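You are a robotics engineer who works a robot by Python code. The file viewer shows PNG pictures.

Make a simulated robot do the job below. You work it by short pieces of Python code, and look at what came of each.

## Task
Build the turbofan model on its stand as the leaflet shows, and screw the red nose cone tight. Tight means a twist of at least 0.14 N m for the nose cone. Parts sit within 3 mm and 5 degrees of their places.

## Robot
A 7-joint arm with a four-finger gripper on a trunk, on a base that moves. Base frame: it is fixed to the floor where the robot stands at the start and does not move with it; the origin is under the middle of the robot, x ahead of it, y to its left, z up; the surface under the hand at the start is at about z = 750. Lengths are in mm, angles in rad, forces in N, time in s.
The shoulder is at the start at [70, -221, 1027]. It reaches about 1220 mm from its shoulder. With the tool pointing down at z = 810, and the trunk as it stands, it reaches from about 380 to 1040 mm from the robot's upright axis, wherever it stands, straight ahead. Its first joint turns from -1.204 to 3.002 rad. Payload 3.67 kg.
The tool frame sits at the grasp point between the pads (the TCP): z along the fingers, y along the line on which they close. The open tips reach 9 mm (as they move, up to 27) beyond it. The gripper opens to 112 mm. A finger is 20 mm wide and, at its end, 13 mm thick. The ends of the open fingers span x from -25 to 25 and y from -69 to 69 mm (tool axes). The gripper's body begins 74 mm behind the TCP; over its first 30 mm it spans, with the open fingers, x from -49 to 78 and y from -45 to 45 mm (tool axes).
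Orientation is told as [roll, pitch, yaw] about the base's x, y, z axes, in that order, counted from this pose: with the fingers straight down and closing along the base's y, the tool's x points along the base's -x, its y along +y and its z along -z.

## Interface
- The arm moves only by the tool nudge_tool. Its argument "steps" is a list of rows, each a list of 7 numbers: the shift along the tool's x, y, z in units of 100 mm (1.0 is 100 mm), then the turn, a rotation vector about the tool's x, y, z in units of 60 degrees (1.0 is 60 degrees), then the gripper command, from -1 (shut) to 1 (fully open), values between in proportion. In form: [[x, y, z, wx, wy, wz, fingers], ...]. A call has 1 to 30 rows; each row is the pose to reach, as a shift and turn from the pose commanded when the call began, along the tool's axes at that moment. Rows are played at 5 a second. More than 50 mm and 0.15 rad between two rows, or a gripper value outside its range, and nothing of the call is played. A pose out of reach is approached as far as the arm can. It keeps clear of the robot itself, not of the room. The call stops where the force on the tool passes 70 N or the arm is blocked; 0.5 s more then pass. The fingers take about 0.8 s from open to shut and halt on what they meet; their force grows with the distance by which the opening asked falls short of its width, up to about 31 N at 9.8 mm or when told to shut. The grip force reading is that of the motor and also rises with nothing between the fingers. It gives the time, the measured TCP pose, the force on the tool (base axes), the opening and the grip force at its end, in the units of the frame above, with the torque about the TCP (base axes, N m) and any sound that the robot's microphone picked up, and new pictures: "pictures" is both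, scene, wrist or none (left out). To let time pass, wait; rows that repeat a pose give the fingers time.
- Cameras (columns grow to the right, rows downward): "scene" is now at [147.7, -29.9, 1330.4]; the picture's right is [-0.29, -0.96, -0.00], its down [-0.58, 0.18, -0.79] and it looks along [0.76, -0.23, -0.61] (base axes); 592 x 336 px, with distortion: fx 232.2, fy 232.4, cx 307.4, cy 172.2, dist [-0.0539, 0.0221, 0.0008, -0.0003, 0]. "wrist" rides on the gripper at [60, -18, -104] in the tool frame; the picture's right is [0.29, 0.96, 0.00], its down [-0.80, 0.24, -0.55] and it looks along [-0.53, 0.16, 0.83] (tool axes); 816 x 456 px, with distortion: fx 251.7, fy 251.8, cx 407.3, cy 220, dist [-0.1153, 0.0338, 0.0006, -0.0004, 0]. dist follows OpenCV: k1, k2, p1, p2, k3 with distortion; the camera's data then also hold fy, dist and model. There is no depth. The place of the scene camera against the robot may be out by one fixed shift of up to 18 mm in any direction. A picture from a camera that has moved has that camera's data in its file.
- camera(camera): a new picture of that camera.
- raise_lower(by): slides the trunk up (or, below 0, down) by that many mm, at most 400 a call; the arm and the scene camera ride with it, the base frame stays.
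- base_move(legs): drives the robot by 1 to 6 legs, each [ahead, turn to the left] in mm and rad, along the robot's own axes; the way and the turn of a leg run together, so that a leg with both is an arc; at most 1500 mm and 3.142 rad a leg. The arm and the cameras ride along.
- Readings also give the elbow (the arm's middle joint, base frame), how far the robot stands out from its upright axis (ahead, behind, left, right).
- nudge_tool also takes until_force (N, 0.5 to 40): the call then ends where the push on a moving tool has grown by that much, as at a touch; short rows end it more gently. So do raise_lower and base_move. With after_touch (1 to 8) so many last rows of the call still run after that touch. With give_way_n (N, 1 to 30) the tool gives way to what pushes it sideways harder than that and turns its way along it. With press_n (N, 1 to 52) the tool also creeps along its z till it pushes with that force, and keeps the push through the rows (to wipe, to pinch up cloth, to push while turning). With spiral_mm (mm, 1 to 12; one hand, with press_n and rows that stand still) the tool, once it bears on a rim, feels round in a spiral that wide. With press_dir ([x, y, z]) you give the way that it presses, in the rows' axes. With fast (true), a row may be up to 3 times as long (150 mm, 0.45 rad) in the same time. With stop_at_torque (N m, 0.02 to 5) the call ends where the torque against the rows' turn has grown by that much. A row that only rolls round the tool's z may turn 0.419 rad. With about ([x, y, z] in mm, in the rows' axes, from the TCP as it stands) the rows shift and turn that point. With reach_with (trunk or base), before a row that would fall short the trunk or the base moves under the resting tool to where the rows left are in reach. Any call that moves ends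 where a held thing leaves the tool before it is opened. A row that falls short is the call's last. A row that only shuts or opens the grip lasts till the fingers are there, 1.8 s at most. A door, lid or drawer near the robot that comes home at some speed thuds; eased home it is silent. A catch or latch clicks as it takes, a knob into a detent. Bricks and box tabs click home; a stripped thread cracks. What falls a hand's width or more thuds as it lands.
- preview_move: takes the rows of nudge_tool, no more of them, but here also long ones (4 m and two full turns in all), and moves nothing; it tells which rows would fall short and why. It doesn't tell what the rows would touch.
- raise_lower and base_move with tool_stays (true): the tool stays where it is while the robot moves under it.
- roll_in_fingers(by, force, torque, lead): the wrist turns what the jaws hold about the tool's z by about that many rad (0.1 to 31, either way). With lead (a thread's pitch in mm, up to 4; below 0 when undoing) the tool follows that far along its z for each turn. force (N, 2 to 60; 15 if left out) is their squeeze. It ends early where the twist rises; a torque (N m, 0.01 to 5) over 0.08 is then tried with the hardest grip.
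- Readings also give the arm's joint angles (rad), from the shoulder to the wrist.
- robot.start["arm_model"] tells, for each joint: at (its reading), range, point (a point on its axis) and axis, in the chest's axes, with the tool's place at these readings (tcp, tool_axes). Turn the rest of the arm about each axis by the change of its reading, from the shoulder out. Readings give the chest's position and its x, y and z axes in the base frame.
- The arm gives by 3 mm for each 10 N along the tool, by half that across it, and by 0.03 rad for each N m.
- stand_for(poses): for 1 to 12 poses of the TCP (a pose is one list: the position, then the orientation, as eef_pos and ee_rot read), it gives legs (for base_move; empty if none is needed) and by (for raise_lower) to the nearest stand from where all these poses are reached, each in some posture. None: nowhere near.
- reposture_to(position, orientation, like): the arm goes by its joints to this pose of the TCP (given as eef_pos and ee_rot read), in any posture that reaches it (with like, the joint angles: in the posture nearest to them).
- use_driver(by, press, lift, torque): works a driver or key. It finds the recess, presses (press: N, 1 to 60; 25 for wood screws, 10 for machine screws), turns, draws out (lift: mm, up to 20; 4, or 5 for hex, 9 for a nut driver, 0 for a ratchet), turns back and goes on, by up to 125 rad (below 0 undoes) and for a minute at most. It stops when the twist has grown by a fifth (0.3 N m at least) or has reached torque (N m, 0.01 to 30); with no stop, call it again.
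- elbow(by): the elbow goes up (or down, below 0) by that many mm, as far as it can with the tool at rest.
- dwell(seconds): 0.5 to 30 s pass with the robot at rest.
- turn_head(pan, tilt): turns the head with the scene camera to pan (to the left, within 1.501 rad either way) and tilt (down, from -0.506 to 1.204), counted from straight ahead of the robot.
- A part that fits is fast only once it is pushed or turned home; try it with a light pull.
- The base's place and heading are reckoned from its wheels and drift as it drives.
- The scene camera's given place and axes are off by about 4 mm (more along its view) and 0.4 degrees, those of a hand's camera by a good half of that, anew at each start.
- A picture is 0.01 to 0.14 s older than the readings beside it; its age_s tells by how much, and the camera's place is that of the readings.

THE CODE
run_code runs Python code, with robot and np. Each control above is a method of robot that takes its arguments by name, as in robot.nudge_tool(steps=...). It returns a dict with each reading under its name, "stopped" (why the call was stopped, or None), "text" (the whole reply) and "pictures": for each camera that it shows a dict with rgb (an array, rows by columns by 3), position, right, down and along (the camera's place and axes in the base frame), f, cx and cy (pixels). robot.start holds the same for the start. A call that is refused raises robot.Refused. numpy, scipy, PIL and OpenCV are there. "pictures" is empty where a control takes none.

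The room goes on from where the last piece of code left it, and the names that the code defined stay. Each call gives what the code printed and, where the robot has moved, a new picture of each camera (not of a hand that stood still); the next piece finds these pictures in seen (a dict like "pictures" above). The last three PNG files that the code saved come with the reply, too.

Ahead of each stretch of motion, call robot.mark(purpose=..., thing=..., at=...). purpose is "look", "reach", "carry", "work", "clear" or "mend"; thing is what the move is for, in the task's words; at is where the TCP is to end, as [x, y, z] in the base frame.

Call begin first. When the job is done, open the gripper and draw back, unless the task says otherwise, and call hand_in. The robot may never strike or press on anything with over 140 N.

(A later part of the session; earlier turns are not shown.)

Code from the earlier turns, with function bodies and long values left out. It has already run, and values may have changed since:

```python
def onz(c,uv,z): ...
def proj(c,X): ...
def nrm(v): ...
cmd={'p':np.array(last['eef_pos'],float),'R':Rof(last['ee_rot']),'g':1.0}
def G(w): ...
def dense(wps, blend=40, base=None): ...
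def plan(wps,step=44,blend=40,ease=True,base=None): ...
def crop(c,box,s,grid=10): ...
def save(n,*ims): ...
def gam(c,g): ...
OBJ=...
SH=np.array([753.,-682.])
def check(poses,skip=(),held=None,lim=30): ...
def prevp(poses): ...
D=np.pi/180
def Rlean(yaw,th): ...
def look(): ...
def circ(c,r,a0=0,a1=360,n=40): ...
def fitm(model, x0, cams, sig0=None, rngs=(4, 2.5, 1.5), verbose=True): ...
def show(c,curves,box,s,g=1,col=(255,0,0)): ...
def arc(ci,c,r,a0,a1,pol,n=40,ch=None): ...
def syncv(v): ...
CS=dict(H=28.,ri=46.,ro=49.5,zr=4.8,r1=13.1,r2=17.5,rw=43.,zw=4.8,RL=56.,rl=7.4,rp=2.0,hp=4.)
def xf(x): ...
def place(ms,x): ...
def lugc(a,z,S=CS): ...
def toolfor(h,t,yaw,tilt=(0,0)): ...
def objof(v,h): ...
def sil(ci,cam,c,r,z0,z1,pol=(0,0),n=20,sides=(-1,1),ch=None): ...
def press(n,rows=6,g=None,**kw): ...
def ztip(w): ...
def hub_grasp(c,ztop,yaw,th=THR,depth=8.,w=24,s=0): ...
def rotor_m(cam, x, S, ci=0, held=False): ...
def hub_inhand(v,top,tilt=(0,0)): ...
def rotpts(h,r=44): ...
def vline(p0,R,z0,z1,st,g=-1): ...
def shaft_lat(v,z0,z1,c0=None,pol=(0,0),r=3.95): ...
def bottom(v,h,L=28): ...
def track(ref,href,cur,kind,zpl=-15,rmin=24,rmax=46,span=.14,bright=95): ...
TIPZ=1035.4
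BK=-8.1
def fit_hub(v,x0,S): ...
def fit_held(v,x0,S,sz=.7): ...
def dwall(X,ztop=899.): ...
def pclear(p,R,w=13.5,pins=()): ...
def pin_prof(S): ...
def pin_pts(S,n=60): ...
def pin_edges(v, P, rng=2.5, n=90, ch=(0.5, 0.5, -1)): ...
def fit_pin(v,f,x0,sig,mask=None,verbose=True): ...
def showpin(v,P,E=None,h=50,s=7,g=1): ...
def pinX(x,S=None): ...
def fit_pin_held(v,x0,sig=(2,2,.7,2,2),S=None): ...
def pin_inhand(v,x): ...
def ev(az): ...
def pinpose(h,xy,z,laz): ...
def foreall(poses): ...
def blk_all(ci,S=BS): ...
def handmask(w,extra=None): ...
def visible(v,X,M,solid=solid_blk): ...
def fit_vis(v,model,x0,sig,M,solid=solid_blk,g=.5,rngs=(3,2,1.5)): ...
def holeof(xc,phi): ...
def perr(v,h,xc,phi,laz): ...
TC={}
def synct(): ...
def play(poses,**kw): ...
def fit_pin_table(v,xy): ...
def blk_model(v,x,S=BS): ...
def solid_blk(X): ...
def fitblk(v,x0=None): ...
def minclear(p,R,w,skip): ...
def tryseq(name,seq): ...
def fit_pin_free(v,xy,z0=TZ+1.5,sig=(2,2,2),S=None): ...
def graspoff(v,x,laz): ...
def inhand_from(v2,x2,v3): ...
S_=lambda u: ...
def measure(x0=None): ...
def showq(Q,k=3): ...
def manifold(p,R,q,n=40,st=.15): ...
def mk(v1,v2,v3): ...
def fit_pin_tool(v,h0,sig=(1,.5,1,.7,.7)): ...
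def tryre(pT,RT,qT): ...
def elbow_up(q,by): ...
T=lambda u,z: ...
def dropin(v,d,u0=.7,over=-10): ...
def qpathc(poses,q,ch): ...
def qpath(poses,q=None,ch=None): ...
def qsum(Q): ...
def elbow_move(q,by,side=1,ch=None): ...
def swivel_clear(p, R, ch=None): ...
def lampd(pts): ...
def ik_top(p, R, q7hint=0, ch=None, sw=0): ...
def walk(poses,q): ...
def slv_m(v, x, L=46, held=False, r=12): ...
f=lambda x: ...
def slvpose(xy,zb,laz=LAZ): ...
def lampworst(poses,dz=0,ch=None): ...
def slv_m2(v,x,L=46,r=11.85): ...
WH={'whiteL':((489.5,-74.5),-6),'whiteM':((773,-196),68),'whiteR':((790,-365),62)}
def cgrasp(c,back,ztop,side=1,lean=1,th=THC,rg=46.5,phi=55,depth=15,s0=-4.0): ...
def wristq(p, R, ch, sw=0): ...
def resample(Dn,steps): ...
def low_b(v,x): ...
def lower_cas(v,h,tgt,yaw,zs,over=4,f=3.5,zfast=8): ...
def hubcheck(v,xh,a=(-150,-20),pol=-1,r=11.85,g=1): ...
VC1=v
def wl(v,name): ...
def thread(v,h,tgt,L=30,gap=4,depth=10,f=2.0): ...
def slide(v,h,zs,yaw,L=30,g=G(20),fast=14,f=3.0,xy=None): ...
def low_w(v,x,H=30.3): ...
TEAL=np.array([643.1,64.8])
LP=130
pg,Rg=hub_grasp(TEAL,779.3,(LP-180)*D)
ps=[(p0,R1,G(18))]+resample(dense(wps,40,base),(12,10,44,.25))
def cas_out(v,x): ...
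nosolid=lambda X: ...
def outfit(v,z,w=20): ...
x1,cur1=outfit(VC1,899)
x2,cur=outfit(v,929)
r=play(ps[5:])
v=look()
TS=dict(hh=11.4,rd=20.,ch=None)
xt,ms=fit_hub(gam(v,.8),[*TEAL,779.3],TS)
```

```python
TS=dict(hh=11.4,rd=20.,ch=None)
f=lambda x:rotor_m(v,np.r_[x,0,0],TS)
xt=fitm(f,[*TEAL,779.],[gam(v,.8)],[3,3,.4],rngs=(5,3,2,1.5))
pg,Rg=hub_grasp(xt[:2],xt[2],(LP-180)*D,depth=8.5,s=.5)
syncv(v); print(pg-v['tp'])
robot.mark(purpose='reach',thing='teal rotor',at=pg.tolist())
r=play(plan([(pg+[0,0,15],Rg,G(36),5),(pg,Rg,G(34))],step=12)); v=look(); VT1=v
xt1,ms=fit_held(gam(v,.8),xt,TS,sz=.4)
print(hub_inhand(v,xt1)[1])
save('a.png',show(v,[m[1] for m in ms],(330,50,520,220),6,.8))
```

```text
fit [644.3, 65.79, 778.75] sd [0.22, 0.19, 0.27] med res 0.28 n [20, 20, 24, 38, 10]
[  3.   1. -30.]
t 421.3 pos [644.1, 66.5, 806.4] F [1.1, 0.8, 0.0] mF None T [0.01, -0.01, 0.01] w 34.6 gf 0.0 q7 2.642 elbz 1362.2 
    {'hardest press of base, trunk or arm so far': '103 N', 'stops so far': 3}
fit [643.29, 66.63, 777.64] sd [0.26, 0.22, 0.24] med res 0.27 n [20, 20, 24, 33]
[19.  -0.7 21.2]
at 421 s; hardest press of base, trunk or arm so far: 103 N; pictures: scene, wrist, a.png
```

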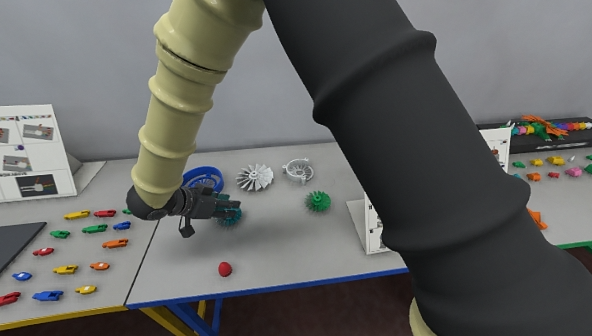

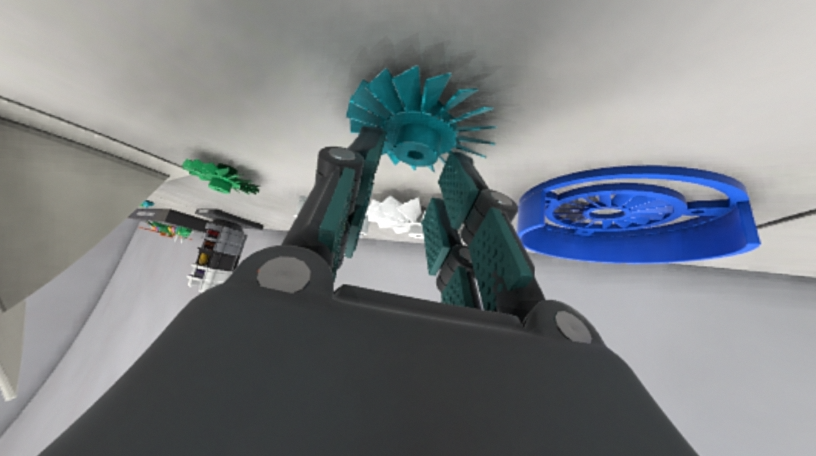

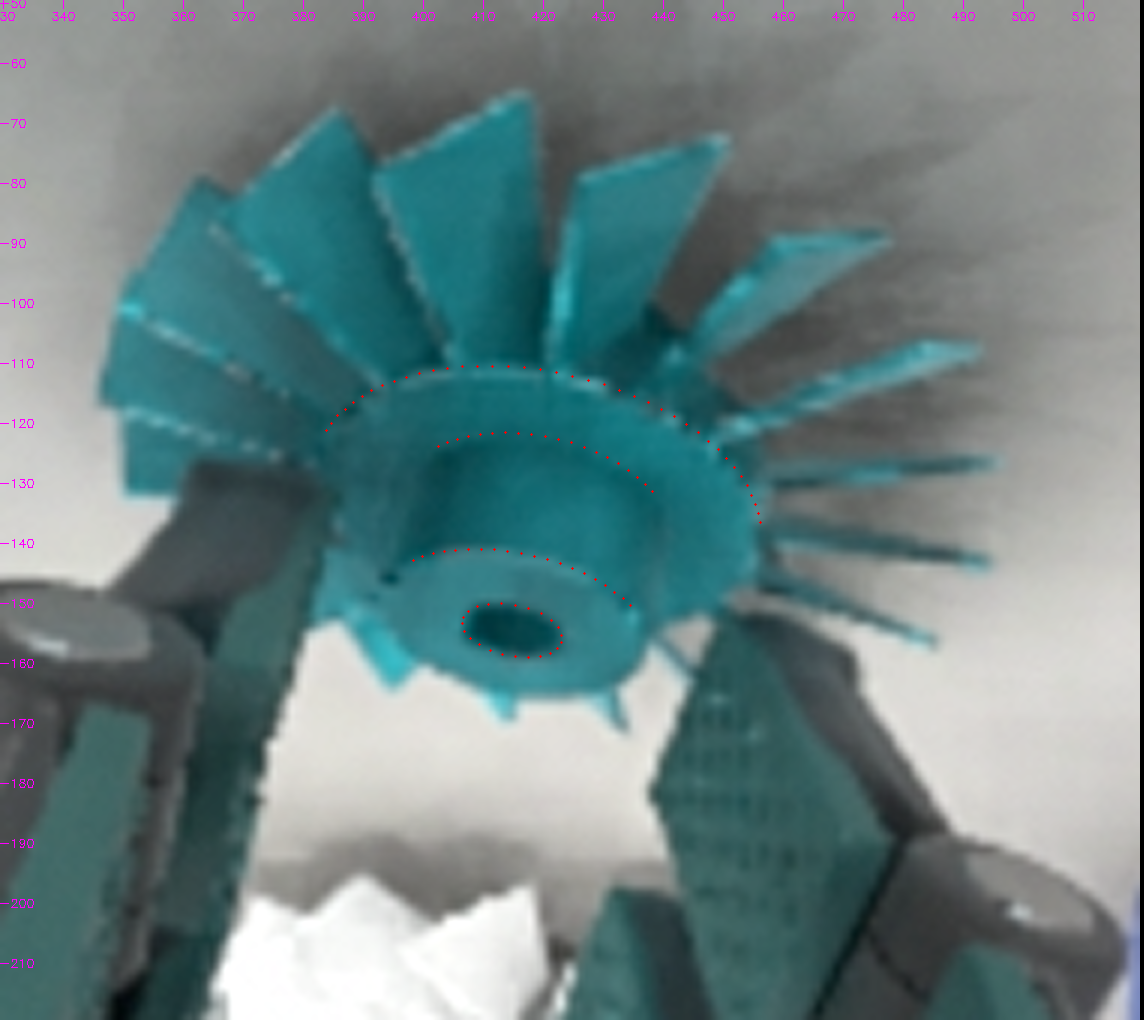

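```python
robot.mark(purpose='reach',thing='teal rotor',at=pg.tolist())
r=play([(cmd['p'].copy(),cmd['R'].copy(),-1)]); v=look(); VT2=v
xt2,ms=fit_held(gam(v,.8),xt1,TS,sz=.4)
HR=hub_inhand(v,xt2); print(HR[1])
assert 22<r['grip_width']<26
OBJ.pop('teal',None)
synct(); p0,R1=cmd['p'].copy(),cmd['R'].copy()
pe,Re=toolfor(HR,[*SH,TIPZ+30+27],-65.9)
wp=[(p0+[0,0,70],R1,-1,50),(np.array([745,-400,pe[2]+6]),Re,-1,150),(pe,Re,-1)]
ps=resample(dense(wp),(16,9,44,.35))
check([(p0,R1,-1)]+ps,skip=('table',),held=rotpts(HR,40),lim=50); qsum(qpath(ps)); print(min(lampworst(ps))); prevp(ps)
save('a.png',show(v,[m[1] for m in ms],(330,50,520,220),5,.8))
```

```text
t 421.9 pos [644.1, 66.5, 806.4] F [0.4, -0.1, 0.0] mF [-0.03, -0.23, 0.35] T [0.02, -0.01, -0.02] w 23.6 gf 30.7 q7 2.641 elbz 1358.2 
    {'hardest press of base, trunk or arm so far': '103 N', 'stops so far': 3}
fit [643.34, 66.97, 777.77] sd [0.21, 0.19, 0.2] med res 0.28 n [18, 19, 24, 31]
[19.1 -0.4 20.9]
clear: {'shaft': (28, 22.3)} wrist-shoulder 588 752 rows 24
end q [2.81, 0.77, 0.14, 1.59, -1.56, -1.18, 1.52] err 0.1 fore 220.0 lamp 150.0 @ 7 elbz max 1467.0 dq 0.06
143
every row is in reach
at 422 s; hardest press of base, trunk or arm so far: 103 N; pictures: scene, wrist, a.png
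```

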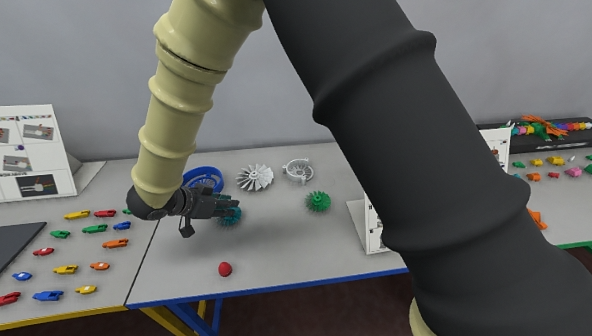

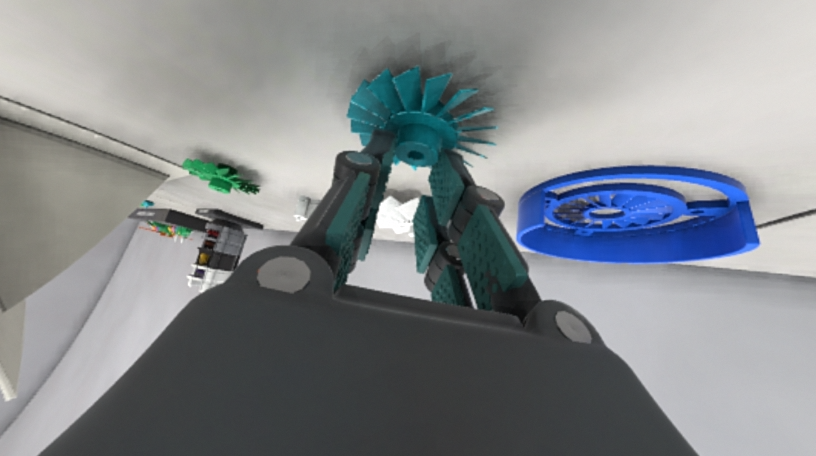

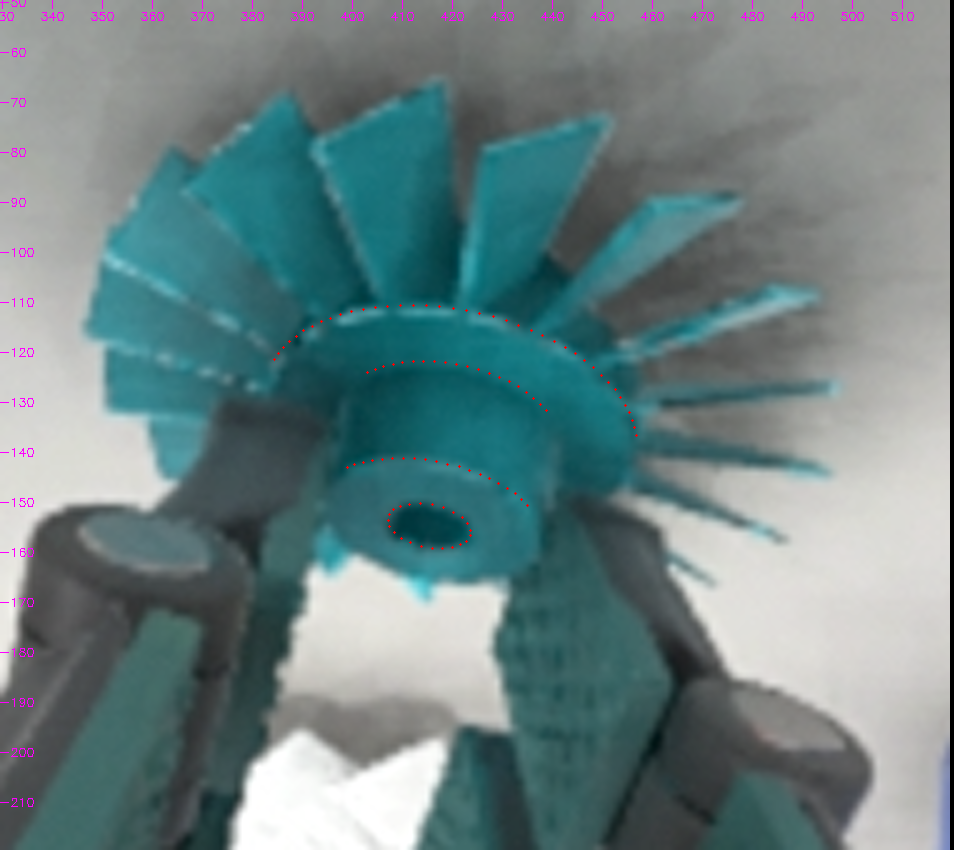

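```python
HR=(HR[0],HR[1]-.5*np.array([-.3,.137,.94]))
pe,Re=toolfor(HR,[*SH,TIPZ+30+7],-65.9)
wp=[(p0+[0,0,70],R1,-1,50),(np.array([745,-400,pe[2]+22]),Re,-1,150),(pe+[0,0,20],Re,-1,14),(pe,Re,-1)]
ps=resample(dense(wp),(16,6,44,.35))
check([(p0,R1,-1)]+ps,skip=('table',),held=rotpts(HR,40),lim=50); print([(bottom(dict(tp=p,tR=R),HR,30)-[*SH,TIPZ]).round().tolist() for p,R,g in ps[-7:]])
robot.mark(purpose='carry',thing='teal rotor',at=toolfor(HR,[*SH,959],-65.9)[0].tolist())
r=play(ps); v=look(); VT3=v
xo=objof(v,HR); print(xo,bottom(v,HR,30))
HR2=track(VT2,HR,v,'teal',rmin=22,rmax=40)
c_,dv=shaft_lat(v,TIPZ-70,TIPZ-32,r=3.9); b=bottom(v,HR2,30); print(b,(b[:2]-c_)@[-dv[1],dv[0]],(b[:2]-c_)@dv)
save('a.png',show(v,[m[1] for m in rotor_m(v,np.r_[xo[:3],xo[4:]],TS,held=True)]+[m[1] for m in sil(0,v,c_,3.9,TIPZ-70,TIPZ)]+[circ((*c_,959.3),49.9,0,360,90)],(340,0,530,190),6,.8))
```

```text
clear: {'shaft': (10, 24.0)} wrist-shoulder 588 750 rows 25
[[-8.0, 149.0, 28.0], [-5.0, 106.0, 28.0], [-3.0, 63.0, 27.0], [-1.0, 26.0, 27.0], [-0.0, 4.0, 26.0], [0.0, 0.0, 14.0], [0.0, 0.0, 7.0]]
t 427.1 pos [758.8, -685.3, 1100.5] F [-0.1, 1.4, -0.6] mF None T [-0.01, -0.02, -0.03] w 23.6 gf 31.8 q7 1.548 elbz 1374.9 
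    {'hardest press of base, trunk or arm so far': '103 N', 'stops so far': 3}
[ 757.8 -684.4 1072.5  -65.8    0.     0. ] [ 757.8 -684.3 1042.5]
track shift [-0.08, -0.4, 0.45] rot deg [-0.25, 0.15, 0.01] n 391
shaft lateral 0.02 r 4.04 -> [ 759.1 -684.8] view dir [0.55, -0.84]
[ 757.3 -684.4 1043. ] -1.3231685386452336 -1.320874493363289
at 427 s; hardest press of base, trunk or arm so far: 103 N; pictures: scene, wrist, a.png
```

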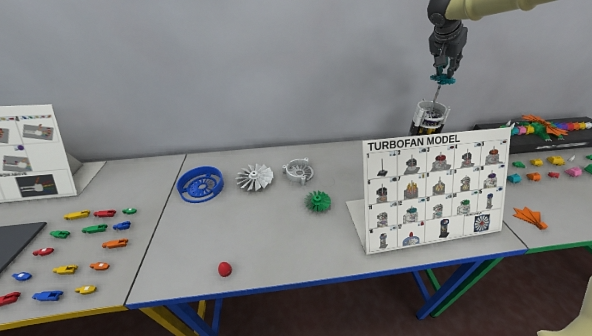

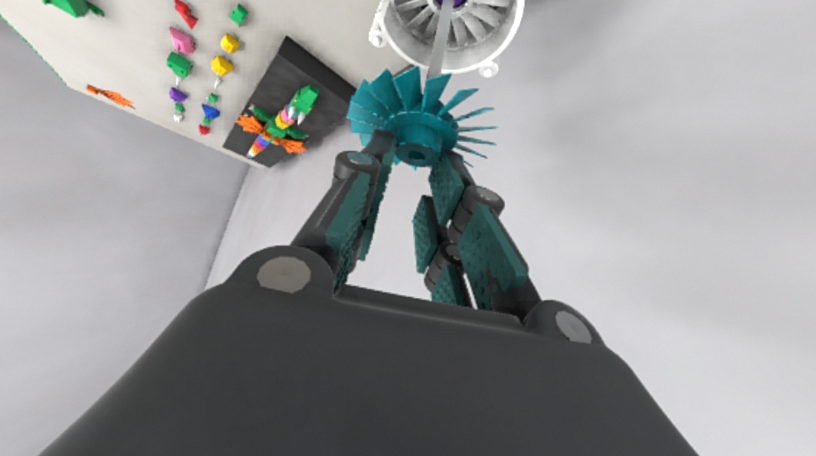

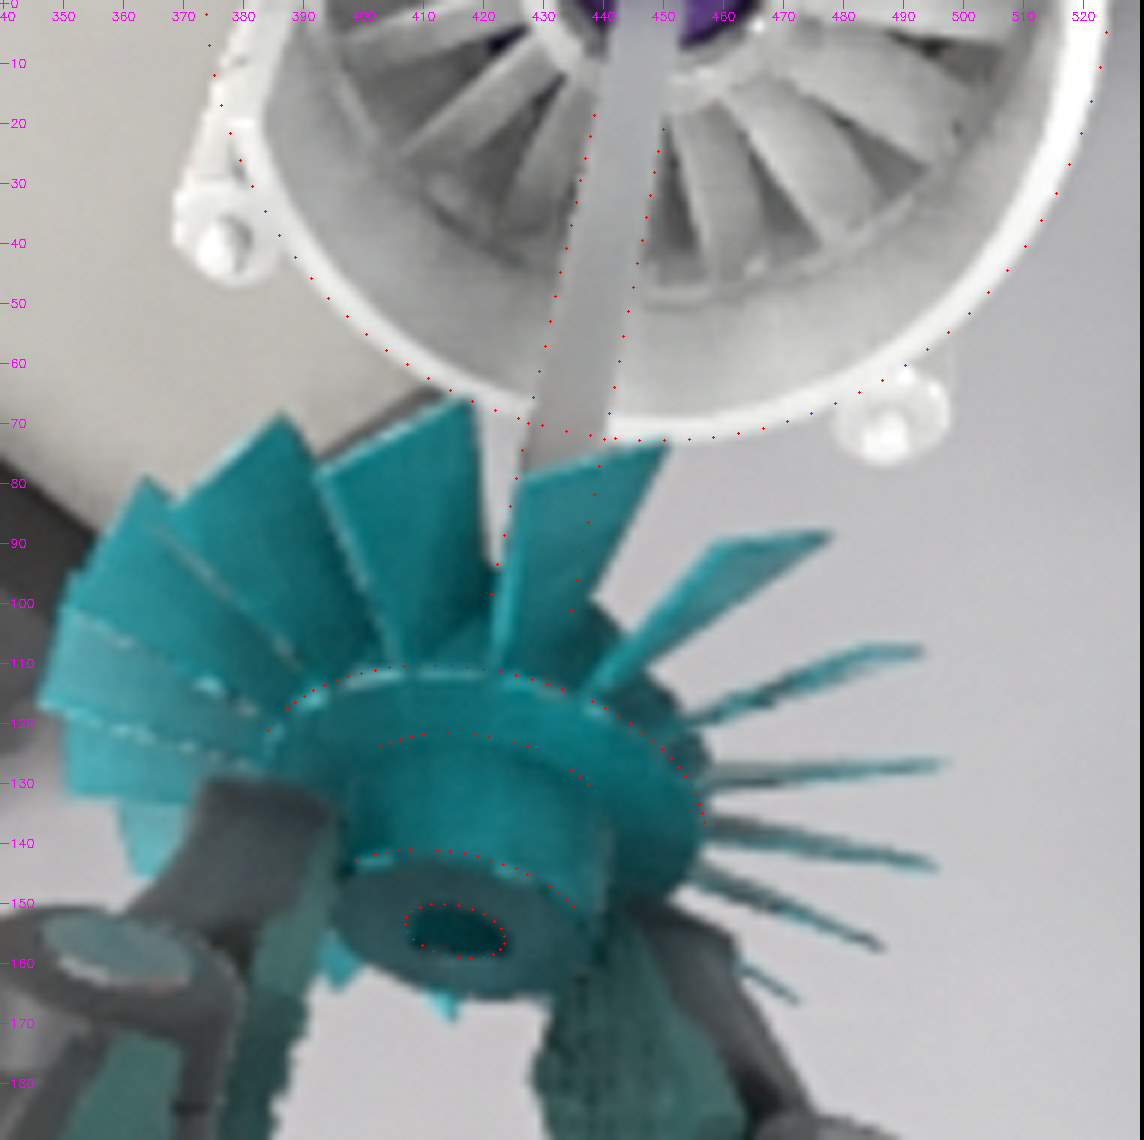

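```python
def thread2(v,h,dxy,L=30,depth=10,f=2.0):
    syncv(v); b=bottom(v,h,L); z0=b[2]-TIPZ; p1=cmd['p']+np.r_[dxy,0]; R1=cmd['R'].copy()
    ps=[(p1+[0,0,-1],R1,-1)]+vline(p1+[0,0,-1],R1,z0-1,-depth,1.8)
    r=play(ps,until_force=f); v=look(); print('bottom',bottom(v,h,L).round(1)); return r,v
robot.mark(purpose='carry',thing='teal rotor',at=toolfor(HR,[*SH,959],-65.9)[0].tolist())
r,v=thread2(v,HR,np.array([1.2,-.5]))
c_,dv=shaft_lat(v,TIPZ-72,TIPZ-42,r=3.9); b=bottom(v,HR,30); print(b,(b[:2]-c_)@[-dv[1],dv[0]],(b[:2]-c_)@dv)
```

```text
t 429.0 pos [761.4, -685.5, 1094.0] F [0.5, -0.1, -0.7] mF None T [-0.01, -0.01, 0.0] w 23.6 gf 30.9 q7 1.555 elbz 1376.0 STOP stopped in row 7: the force on the tool changed by as much as was asked; the commanded pose now lies on the ro
    {'hardest press of base, trunk or arm so far': '103 N', 'stops so far': 3}
bottom [ 760.2 -684.6 1036.3]
shaft lateral -0.06 r 4.19 -> [ 759.  -684.8] view dir [0.54, -0.84]
[ 760.2 -684.6 1036.3] 1.1242872965247317 0.3962266707684573
at 429 s; hardest press of base, trunk or arm so far: 103 N; pictures: scene, wrist
```

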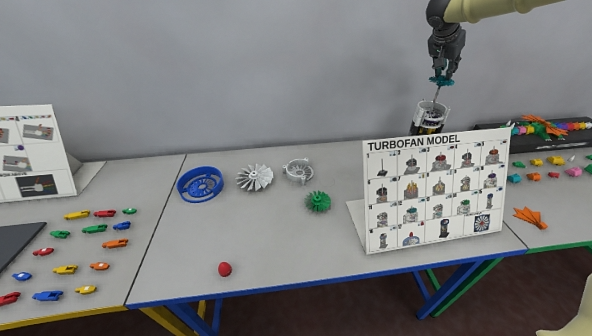

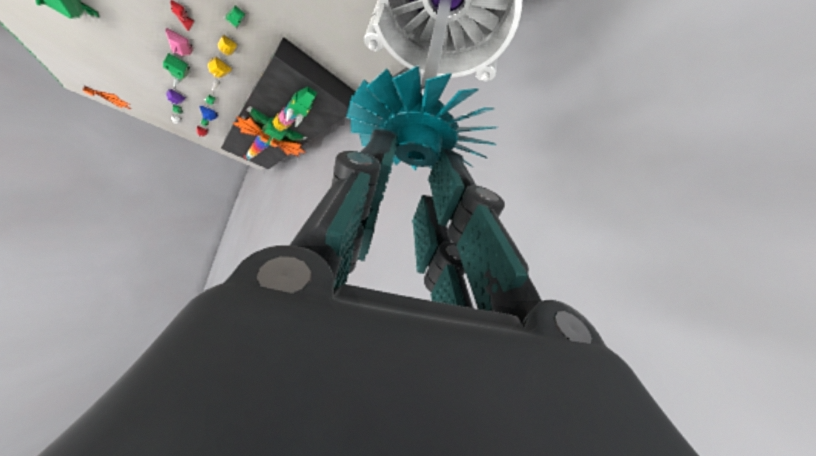

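```python
robot.mark(purpose='work',thing='teal rotor',at=toolfor(HR,[*SH,959],-65.9)[0].tolist())
r=press(4,rows=3,spiral_mm=3); v=look()
print(bottom(v,HR,30),objof(v,HR)); xo=objof(v,HR)
save('a.png',show(v,[m[1] for m in rotor_m(v,np.r_[xo[:3],xo[4:]],TS,held=True)],(330,0,530,220),4,.8))
```

```text
t 437.9 pos [760.2, -684.8, 1038.8] F [-0.1, 0.8, -0.3] mF [-0.12, -0.09, 0.35] T [-0.01, 0.02, 0.02] w 23.6 gf 30.4 q7 1.632 elbz 1365.0 
    {'the tool went since the first touch': [-0.5, 0.4, -55.8], 'hardest press of base, trunk or arm so far': '103 N', 'stops so far': 3}
[ 758.4 -683.7  980.7] [ 758.7 -683.8 1010.7  -65.9    0.2    0.5]
at 438 s; hardest press of base, trunk or arm so far: 103 N; pictures: scene, wrist, a.png
```

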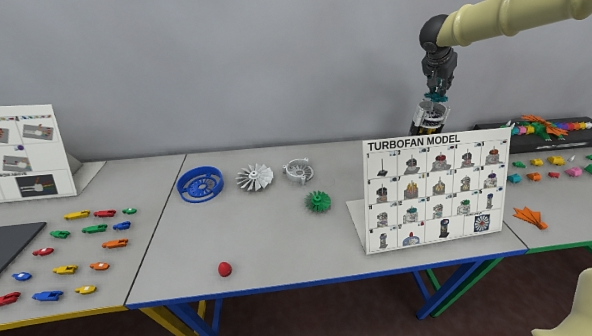

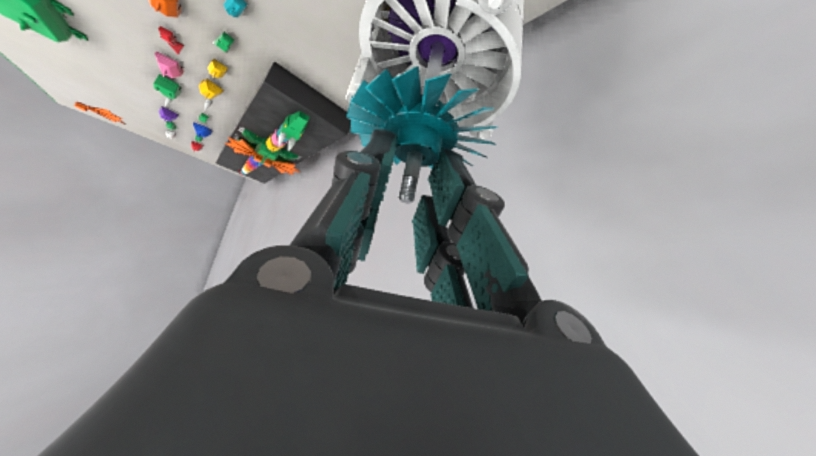

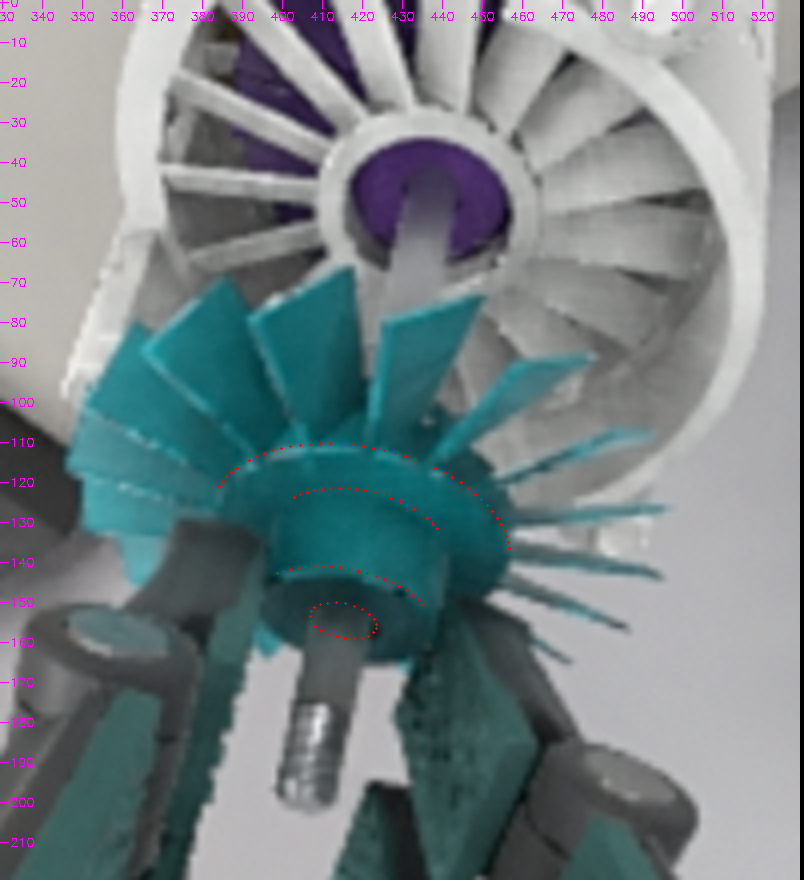

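```python
VTH=v
robot.mark(purpose='carry',thing='teal rotor',at=toolfor(HR,[*SH,959],-65.9)[0].tolist())
r,v=slide(v,HR,929,-65.9,xy=(758.8,-684.2))
save('a.png',crop(gam(v,.9),(290,0,570,240),4),crop(gam(VTH,1),(390,165,425,210),20,5))
```

```text
t 439.2 pos [759.6, -685.0, 999.4] F [0.3, 0.2, 1.2] mF None T [0.02, 0.0, 0.0] w 22.4 gf 7.8 q7 1.705 elbz 1357.0 
    {'hardest press of base, trunk or arm so far': '103 N', 'stops so far': 3}
t 441.1 pos [759.6, -682.8, 988.3] F [0.1, 0.3, 0.1] mF None T [0.0, -0.02, -0.03] w 22.4 gf 7.1 q7 1.724 elbz 1355.7 STOP stopped in row 7: the force on the tool changed by as much as was asked; the commanded pose now lies on the ro
    {'hardest press of base, trunk or arm so far': '103 N', 'stops so far': 3}
bottom [ 758.6 -683.1  929.5]
at 441 s; hardest press of base, trunk or arm so far: 103 N; pictures: scene, wrist, a.png
```

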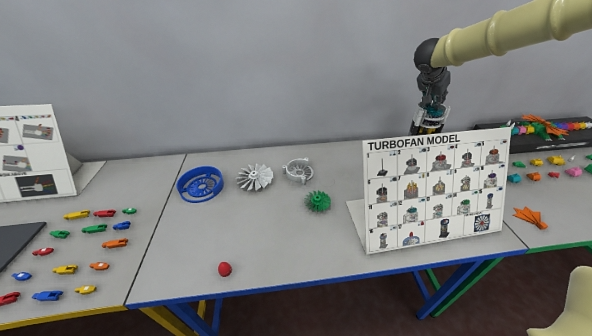

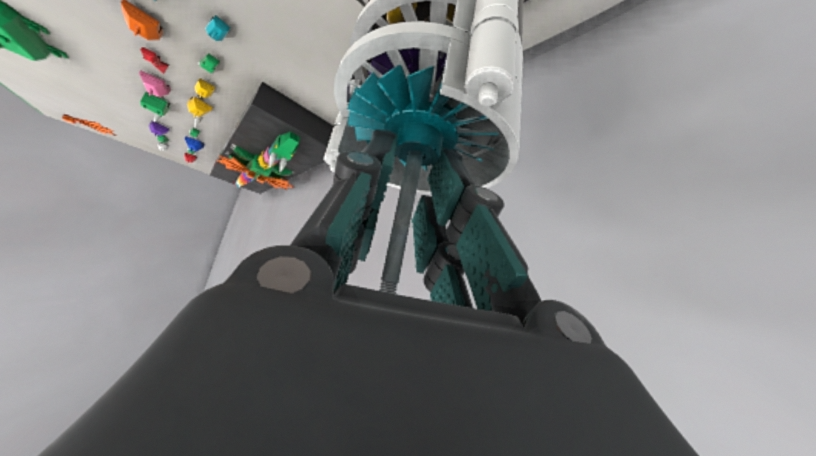

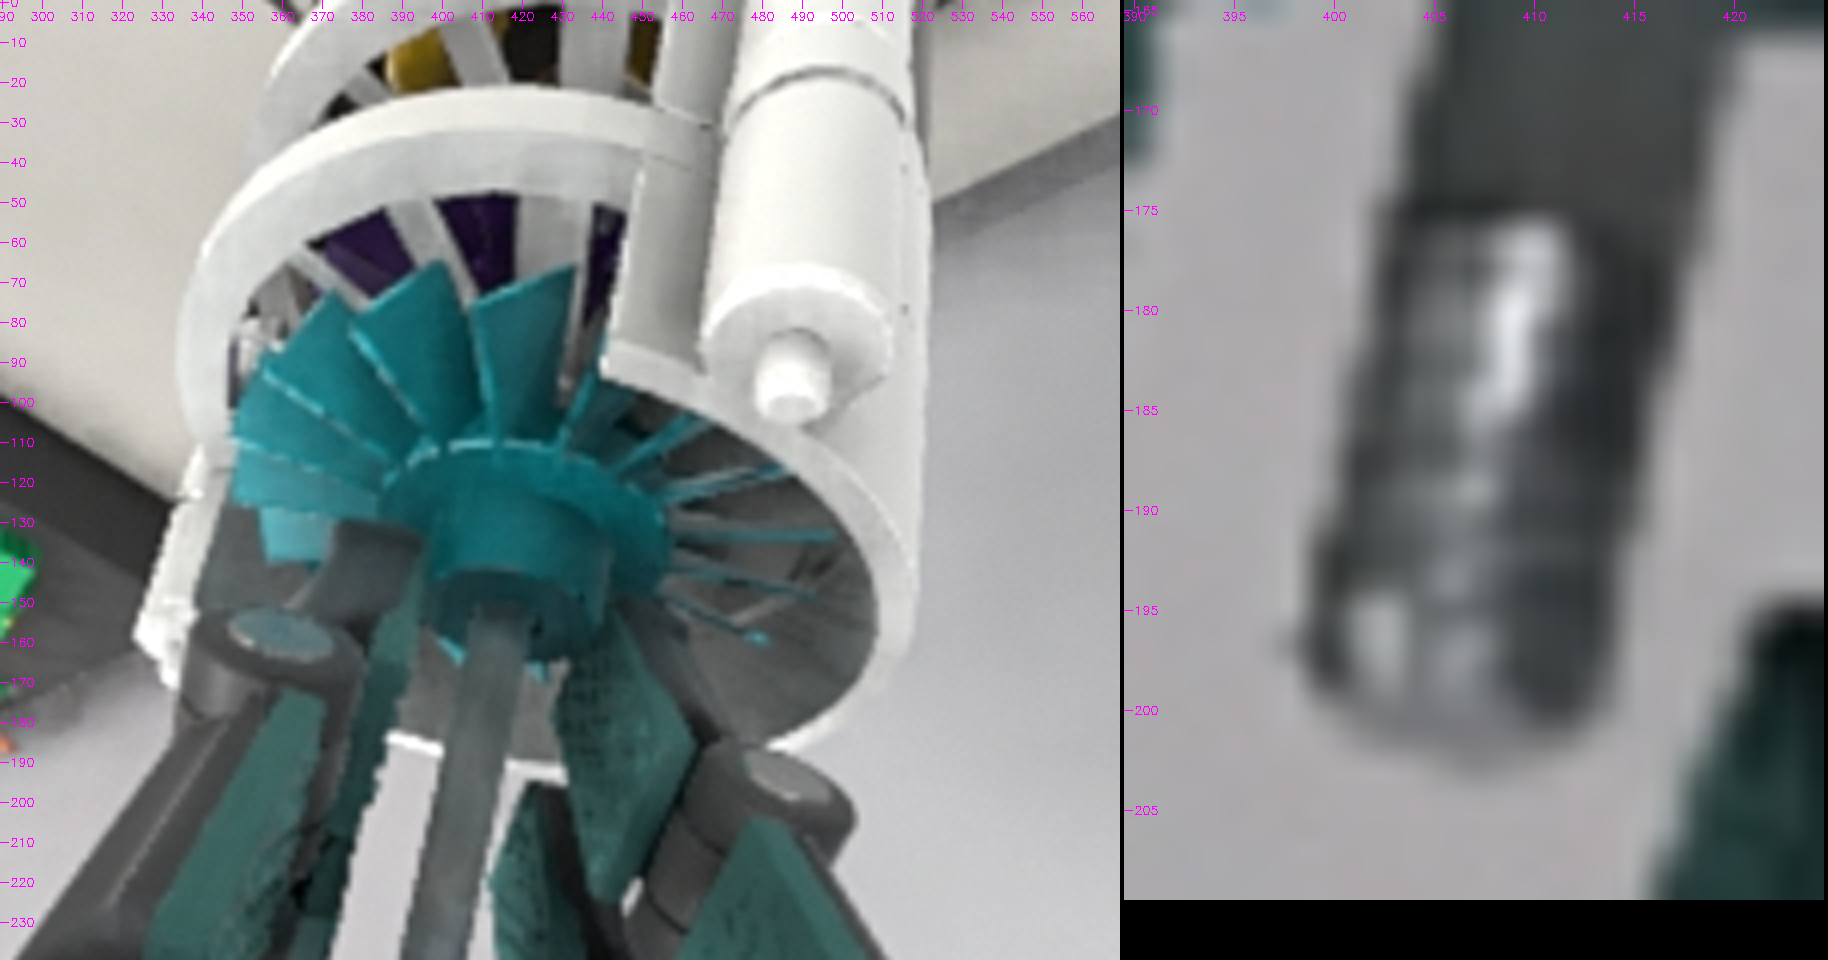

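```python
syncv(v); TC.update(p=cmd['p'].copy(),R=cmd['R'].copy()); VTS=v
p0,R1=cmd['p'].copy(),cmd['R'].copy(); e=ev(114); base=dict(p=p0,R=R1,g=G(32))
def vgrasp(c,az,ztop,rg=44.0,depth=18,w=11):
    return np.array([c[0],c[1],ztop-depth+ztip(w)])+ev(az)*rg,Rlean((az-90)*D,0)
c,bk=WH['whiteM']; pg,Rg=vgrasp(c,bk+55,779.3)
wps=[(p0+[0,0,26],R1,G(32),12),(p0+[0,0,34]+e*62,R1,G(32),30),(np.array([745,-380,985.]),Rlean(-20*D,18*D),G(26),100),(pg+[0,0,95],Rg,G(24),45),(pg+[0,0,40],Rg,G(24))]
ps=[(p0,R1,G(32))]+resample(dense(wps,40,base),(11,10,44,.25))
check(ps+[(pg,Rg,G(24))],skip=('stack',),lim=60); Q=qpath(ps+[(pg,Rg,0)]); qsum(Q); print(min(lampworst(ps))); prevp(ps+[(pg,Rg,0)])
pe,Re=vgrasp(SH,BK+55,989); Q2=walk([(pg,Rg),(pg+[0,0,120],Rg),(pe+[0,100,115],Re),(pe+[0,0,115],Re),(pe,Re)],Q[-1,:7]); qsum(Q2)
print(min(lampworst([(pe+[0,y,115],Re,0) for y in (0,100,200,300)])))
save('a.png',crop(gam(v,.7),(370,262,410,298),20,5))
```

```text
clear: {'table': (12, 22.0), 'shaft': (10, 3.3), 'fan': (29, 21.7), 'whiteM': (-21, 22.0)} wrist-shoulder 641 718 rows 23
end q [2.14, 0.52, 0.71, 1.79, -1.13, -0.98, 0.34] err 0.2 fore 78.0 lamp 267.0 @ 17 elbz max 1384.0 dq 0.11
148
every row is in reach
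end q [2.45, 0.88, 0.4, 1.24, -0.94, -1.4, 0.74] err 0.1 fore 83.0 lamp 253.0 @ 21 elbz max 1339.0 dq 0.08
132
at 441 s; hardest press of base, trunk or arm so far: 103 N; pictures: scene, wrist, a.png
```

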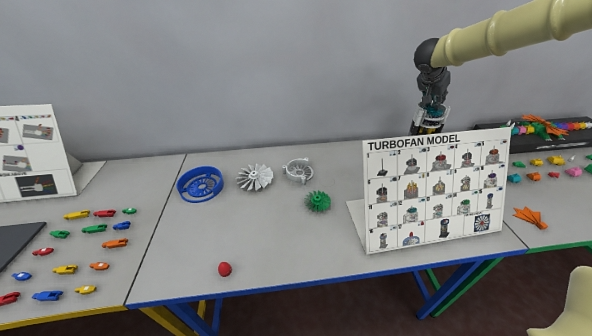

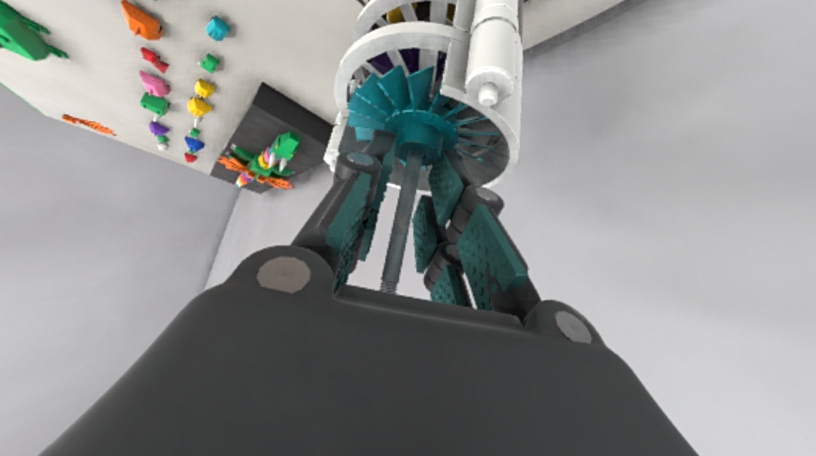

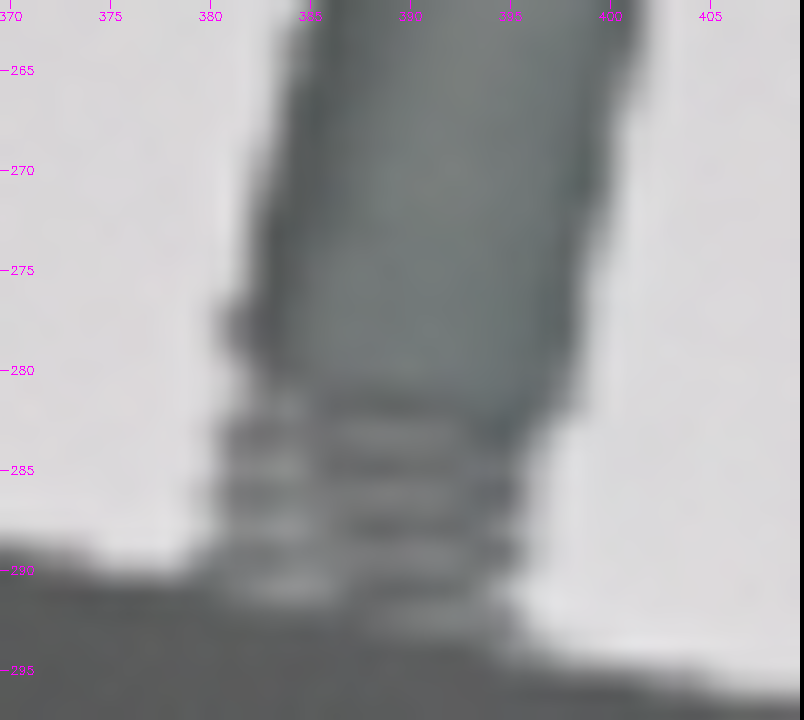

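```python
zz=np.array([[*SH,z] for z in (1023,1024,1025,1026)]); zz[:,:2]+=4*nrm(v['position'][:2]-SH); print(proj(v,zz))
robot.mark(purpose='clear',thing='teal rotor',at=ps[4][0].tolist())
r=play(ps[:5]); VR2=look()
robot.mark(purpose='reach',thing='white casing',at=pg.tolist())
r=play(ps[5:]); v=look(); print(r['joint angles']); VM0=v
def solid_cas(x,H=30.3):
    R,t=xf(x)
    def f(X):
        L=(X-t)@R; rr=np.hypot(L[...,0],L[...,1]); z=L[...,2]; a=abs(np.arctan2(L[...,1],L[...,0]))/D
        s=(rr>46.2)&(rr<49.5)&(z>0)&(z<H-.4)&(a<121)|(rr>43.4)&(rr<49.5)&(z>.3)&(z<5.6)|(rr>13.6)&(rr<17.3)&(z>.3)&(z<5.6)
        for l in(0,110,-110):
            d=np.hypot(L[...,0]-lugc(l,0)[0],L[...,1]-lugc(l,0)[1]); s|=(d<7.3)&(z>0)&(z<H-.4)|(d<2.4)&(z>0)&(z<H+4.4)
        return s
    return f
def cas_top(v,x):
    H=CS['H']
    o=[arc(0,(0,0,H),CS['ri'],-118,118,0,90),arc(0,(0,0,H),CS['ro'],-97,-13,0,32),arc(0,(0,0,H),CS['ro'],13,97,0,32),arc(0,(0,0,CS['zr']),CS['r2'],0,360,0,50),arc(0,(0,0,CS['zr']),CS['r1'],0,360,0,40),
       arc(0,(0,0,CS['zw']),CS['rw'],126,234,0,36),arc(0,(0,0,CS['zw']),CS['ro'],126,234,0,36)]
    for l in(0,110,-110): o+=[arc(0,lugc(l,H),7.8,l-100,l+100,0,20),arc(0,lugc(l,H+4.8),2.7,0,360,0,12)]
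    return place(o,x)
x0=np.array([*c,749,bk,0,0])
save('a.png',show(v,[m[1] for m in cas_top(v,x0)],(220,20,480,260),4,1.5))
save('b.png',show(VR2,[m[1] for m in rotor_m(VR2,np.r_[SH,959,0,0],TS)]+[circ((*SH,959),49.9,0,360,90)],(300,0,560,220),4,.8))
```

```text
[[388.5 278.8]
 [388.1 281.1]
 [387.6 283.3]
 [387.1 285.6]]
t 443.6 pos [739.5, -637.3, 1020.8] F [0.0, 0.8, -0.9] mF None T [0.01, 0.01, -0.01] w 32.0 gf 0.1 q7 1.747 elbz 1384.2 
    {'hardest press of base, trunk or arm so far': '103 N', 'stops so far': 3}
t 447.9 pos [750.3, -159.2, 827.7] F [0.8, -0.7, 0.4] mF None T [0.0, 0.0, -0.03] w 25.2 gf 0.1 q7 0.311 elbz 1283.2 
    {'hardest press of base, trunk or arm so far': '103 N', 'stops so far': 3}
[2.194, 0.534, 0.721, 1.791, -1.084, -1.031, 0.311]
at 448 s; hardest press of base, trunk or arm so far: 103 N; pictures: scene, wrist, a.png, b.png
```

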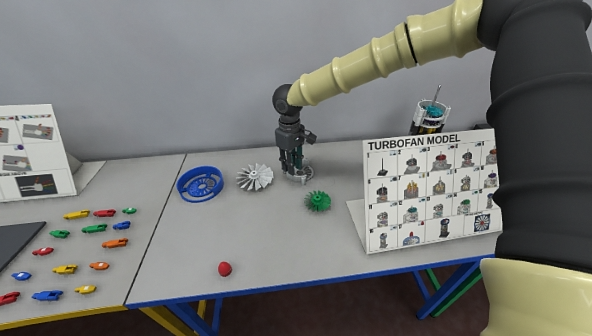

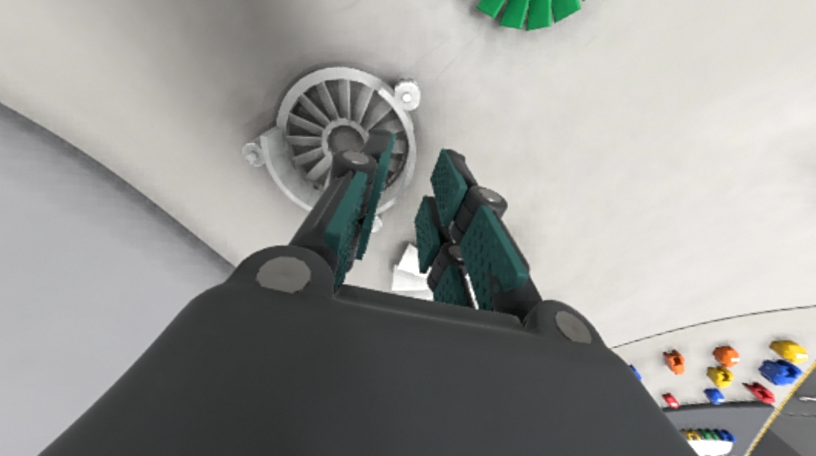

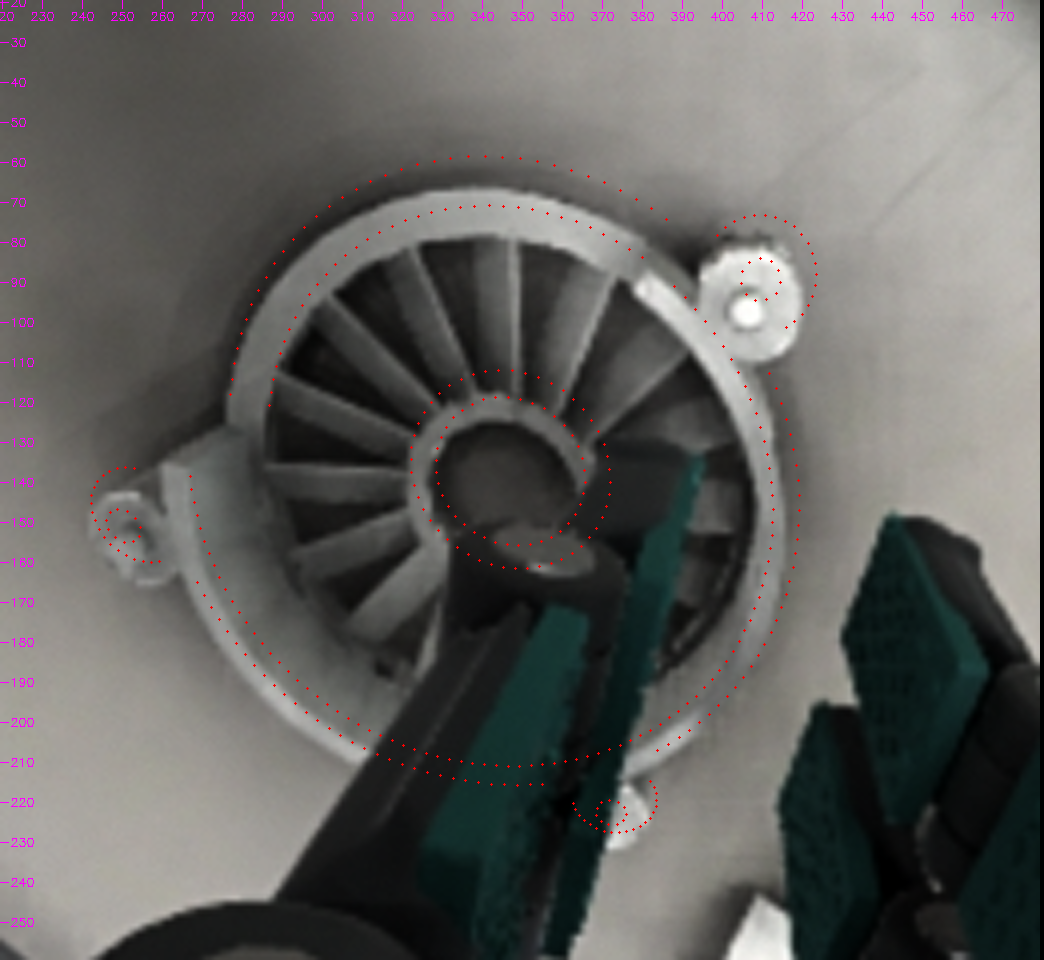

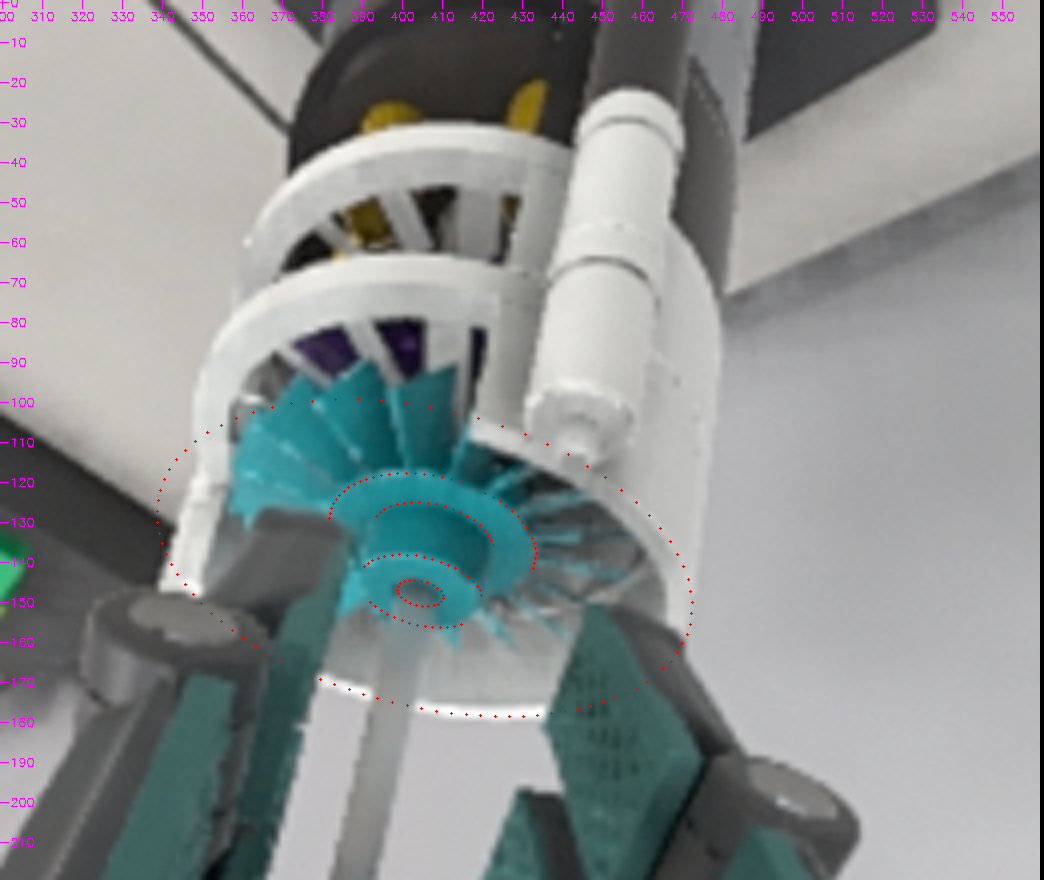

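```python
def cas_top(v,x,tab=True):
    H=CS['H']
    o=[arc(0,(0,0,H),CS['ri'],-118,118,1,90),arc(0,(0,0,H),CS['ro'],-97,-13,-1 if tab else 0,32),arc(0,(0,0,H),CS['ro'],13,97,-1 if tab else 0,32),arc(0,(0,0,CS['zr']),CS['r2'],0,360,-1,50),arc(0,(0,0,CS['zr']),CS['r1'],0,360,1,40),
       arc(0,(0,0,CS['zw']),CS['rw'],126,234,1,36),arc(0,(0,0,CS['zw']),CS['ro'],175,234,-1,20),arc(0,(0,0,0),CS['ro'],130,170,-1,16)]
    for l in(0,110,-110): o+=[arc(0,lugc(l,H),7.8,l-100,l+(100 if l!=110 else -10),-1 if tab else 0,20),arc(0,lugc(l,H+4.8),2.7,0,360,0,12)]
    return place(o,x)
cc=onz(v,(345,142.5),755); print(cc)
x0=np.array([*cc[:2],749,bk,0,0])
x,cur=fit_vis(v,cas_top,x0,[3,3,1,4,.3,.3],handmask(25),solid=solid_cas(x0),g=1.3,rngs=(5,3,2,1.5))
save('a.png',show(v,cur,(220,40,480,260),4,1.5))
```

```text
[ 776.6 -194.8  755. ]
fit [777.87, -194.1, 747.26, 67.58, -0.42, -0.71] sd [0.09, 0.04, 0.15, 0.07, 0.16, 0.16] res 0.24 n 277
at 448 s; hardest press of base, trunk or arm so far: 103 N; pictures: a.png
```

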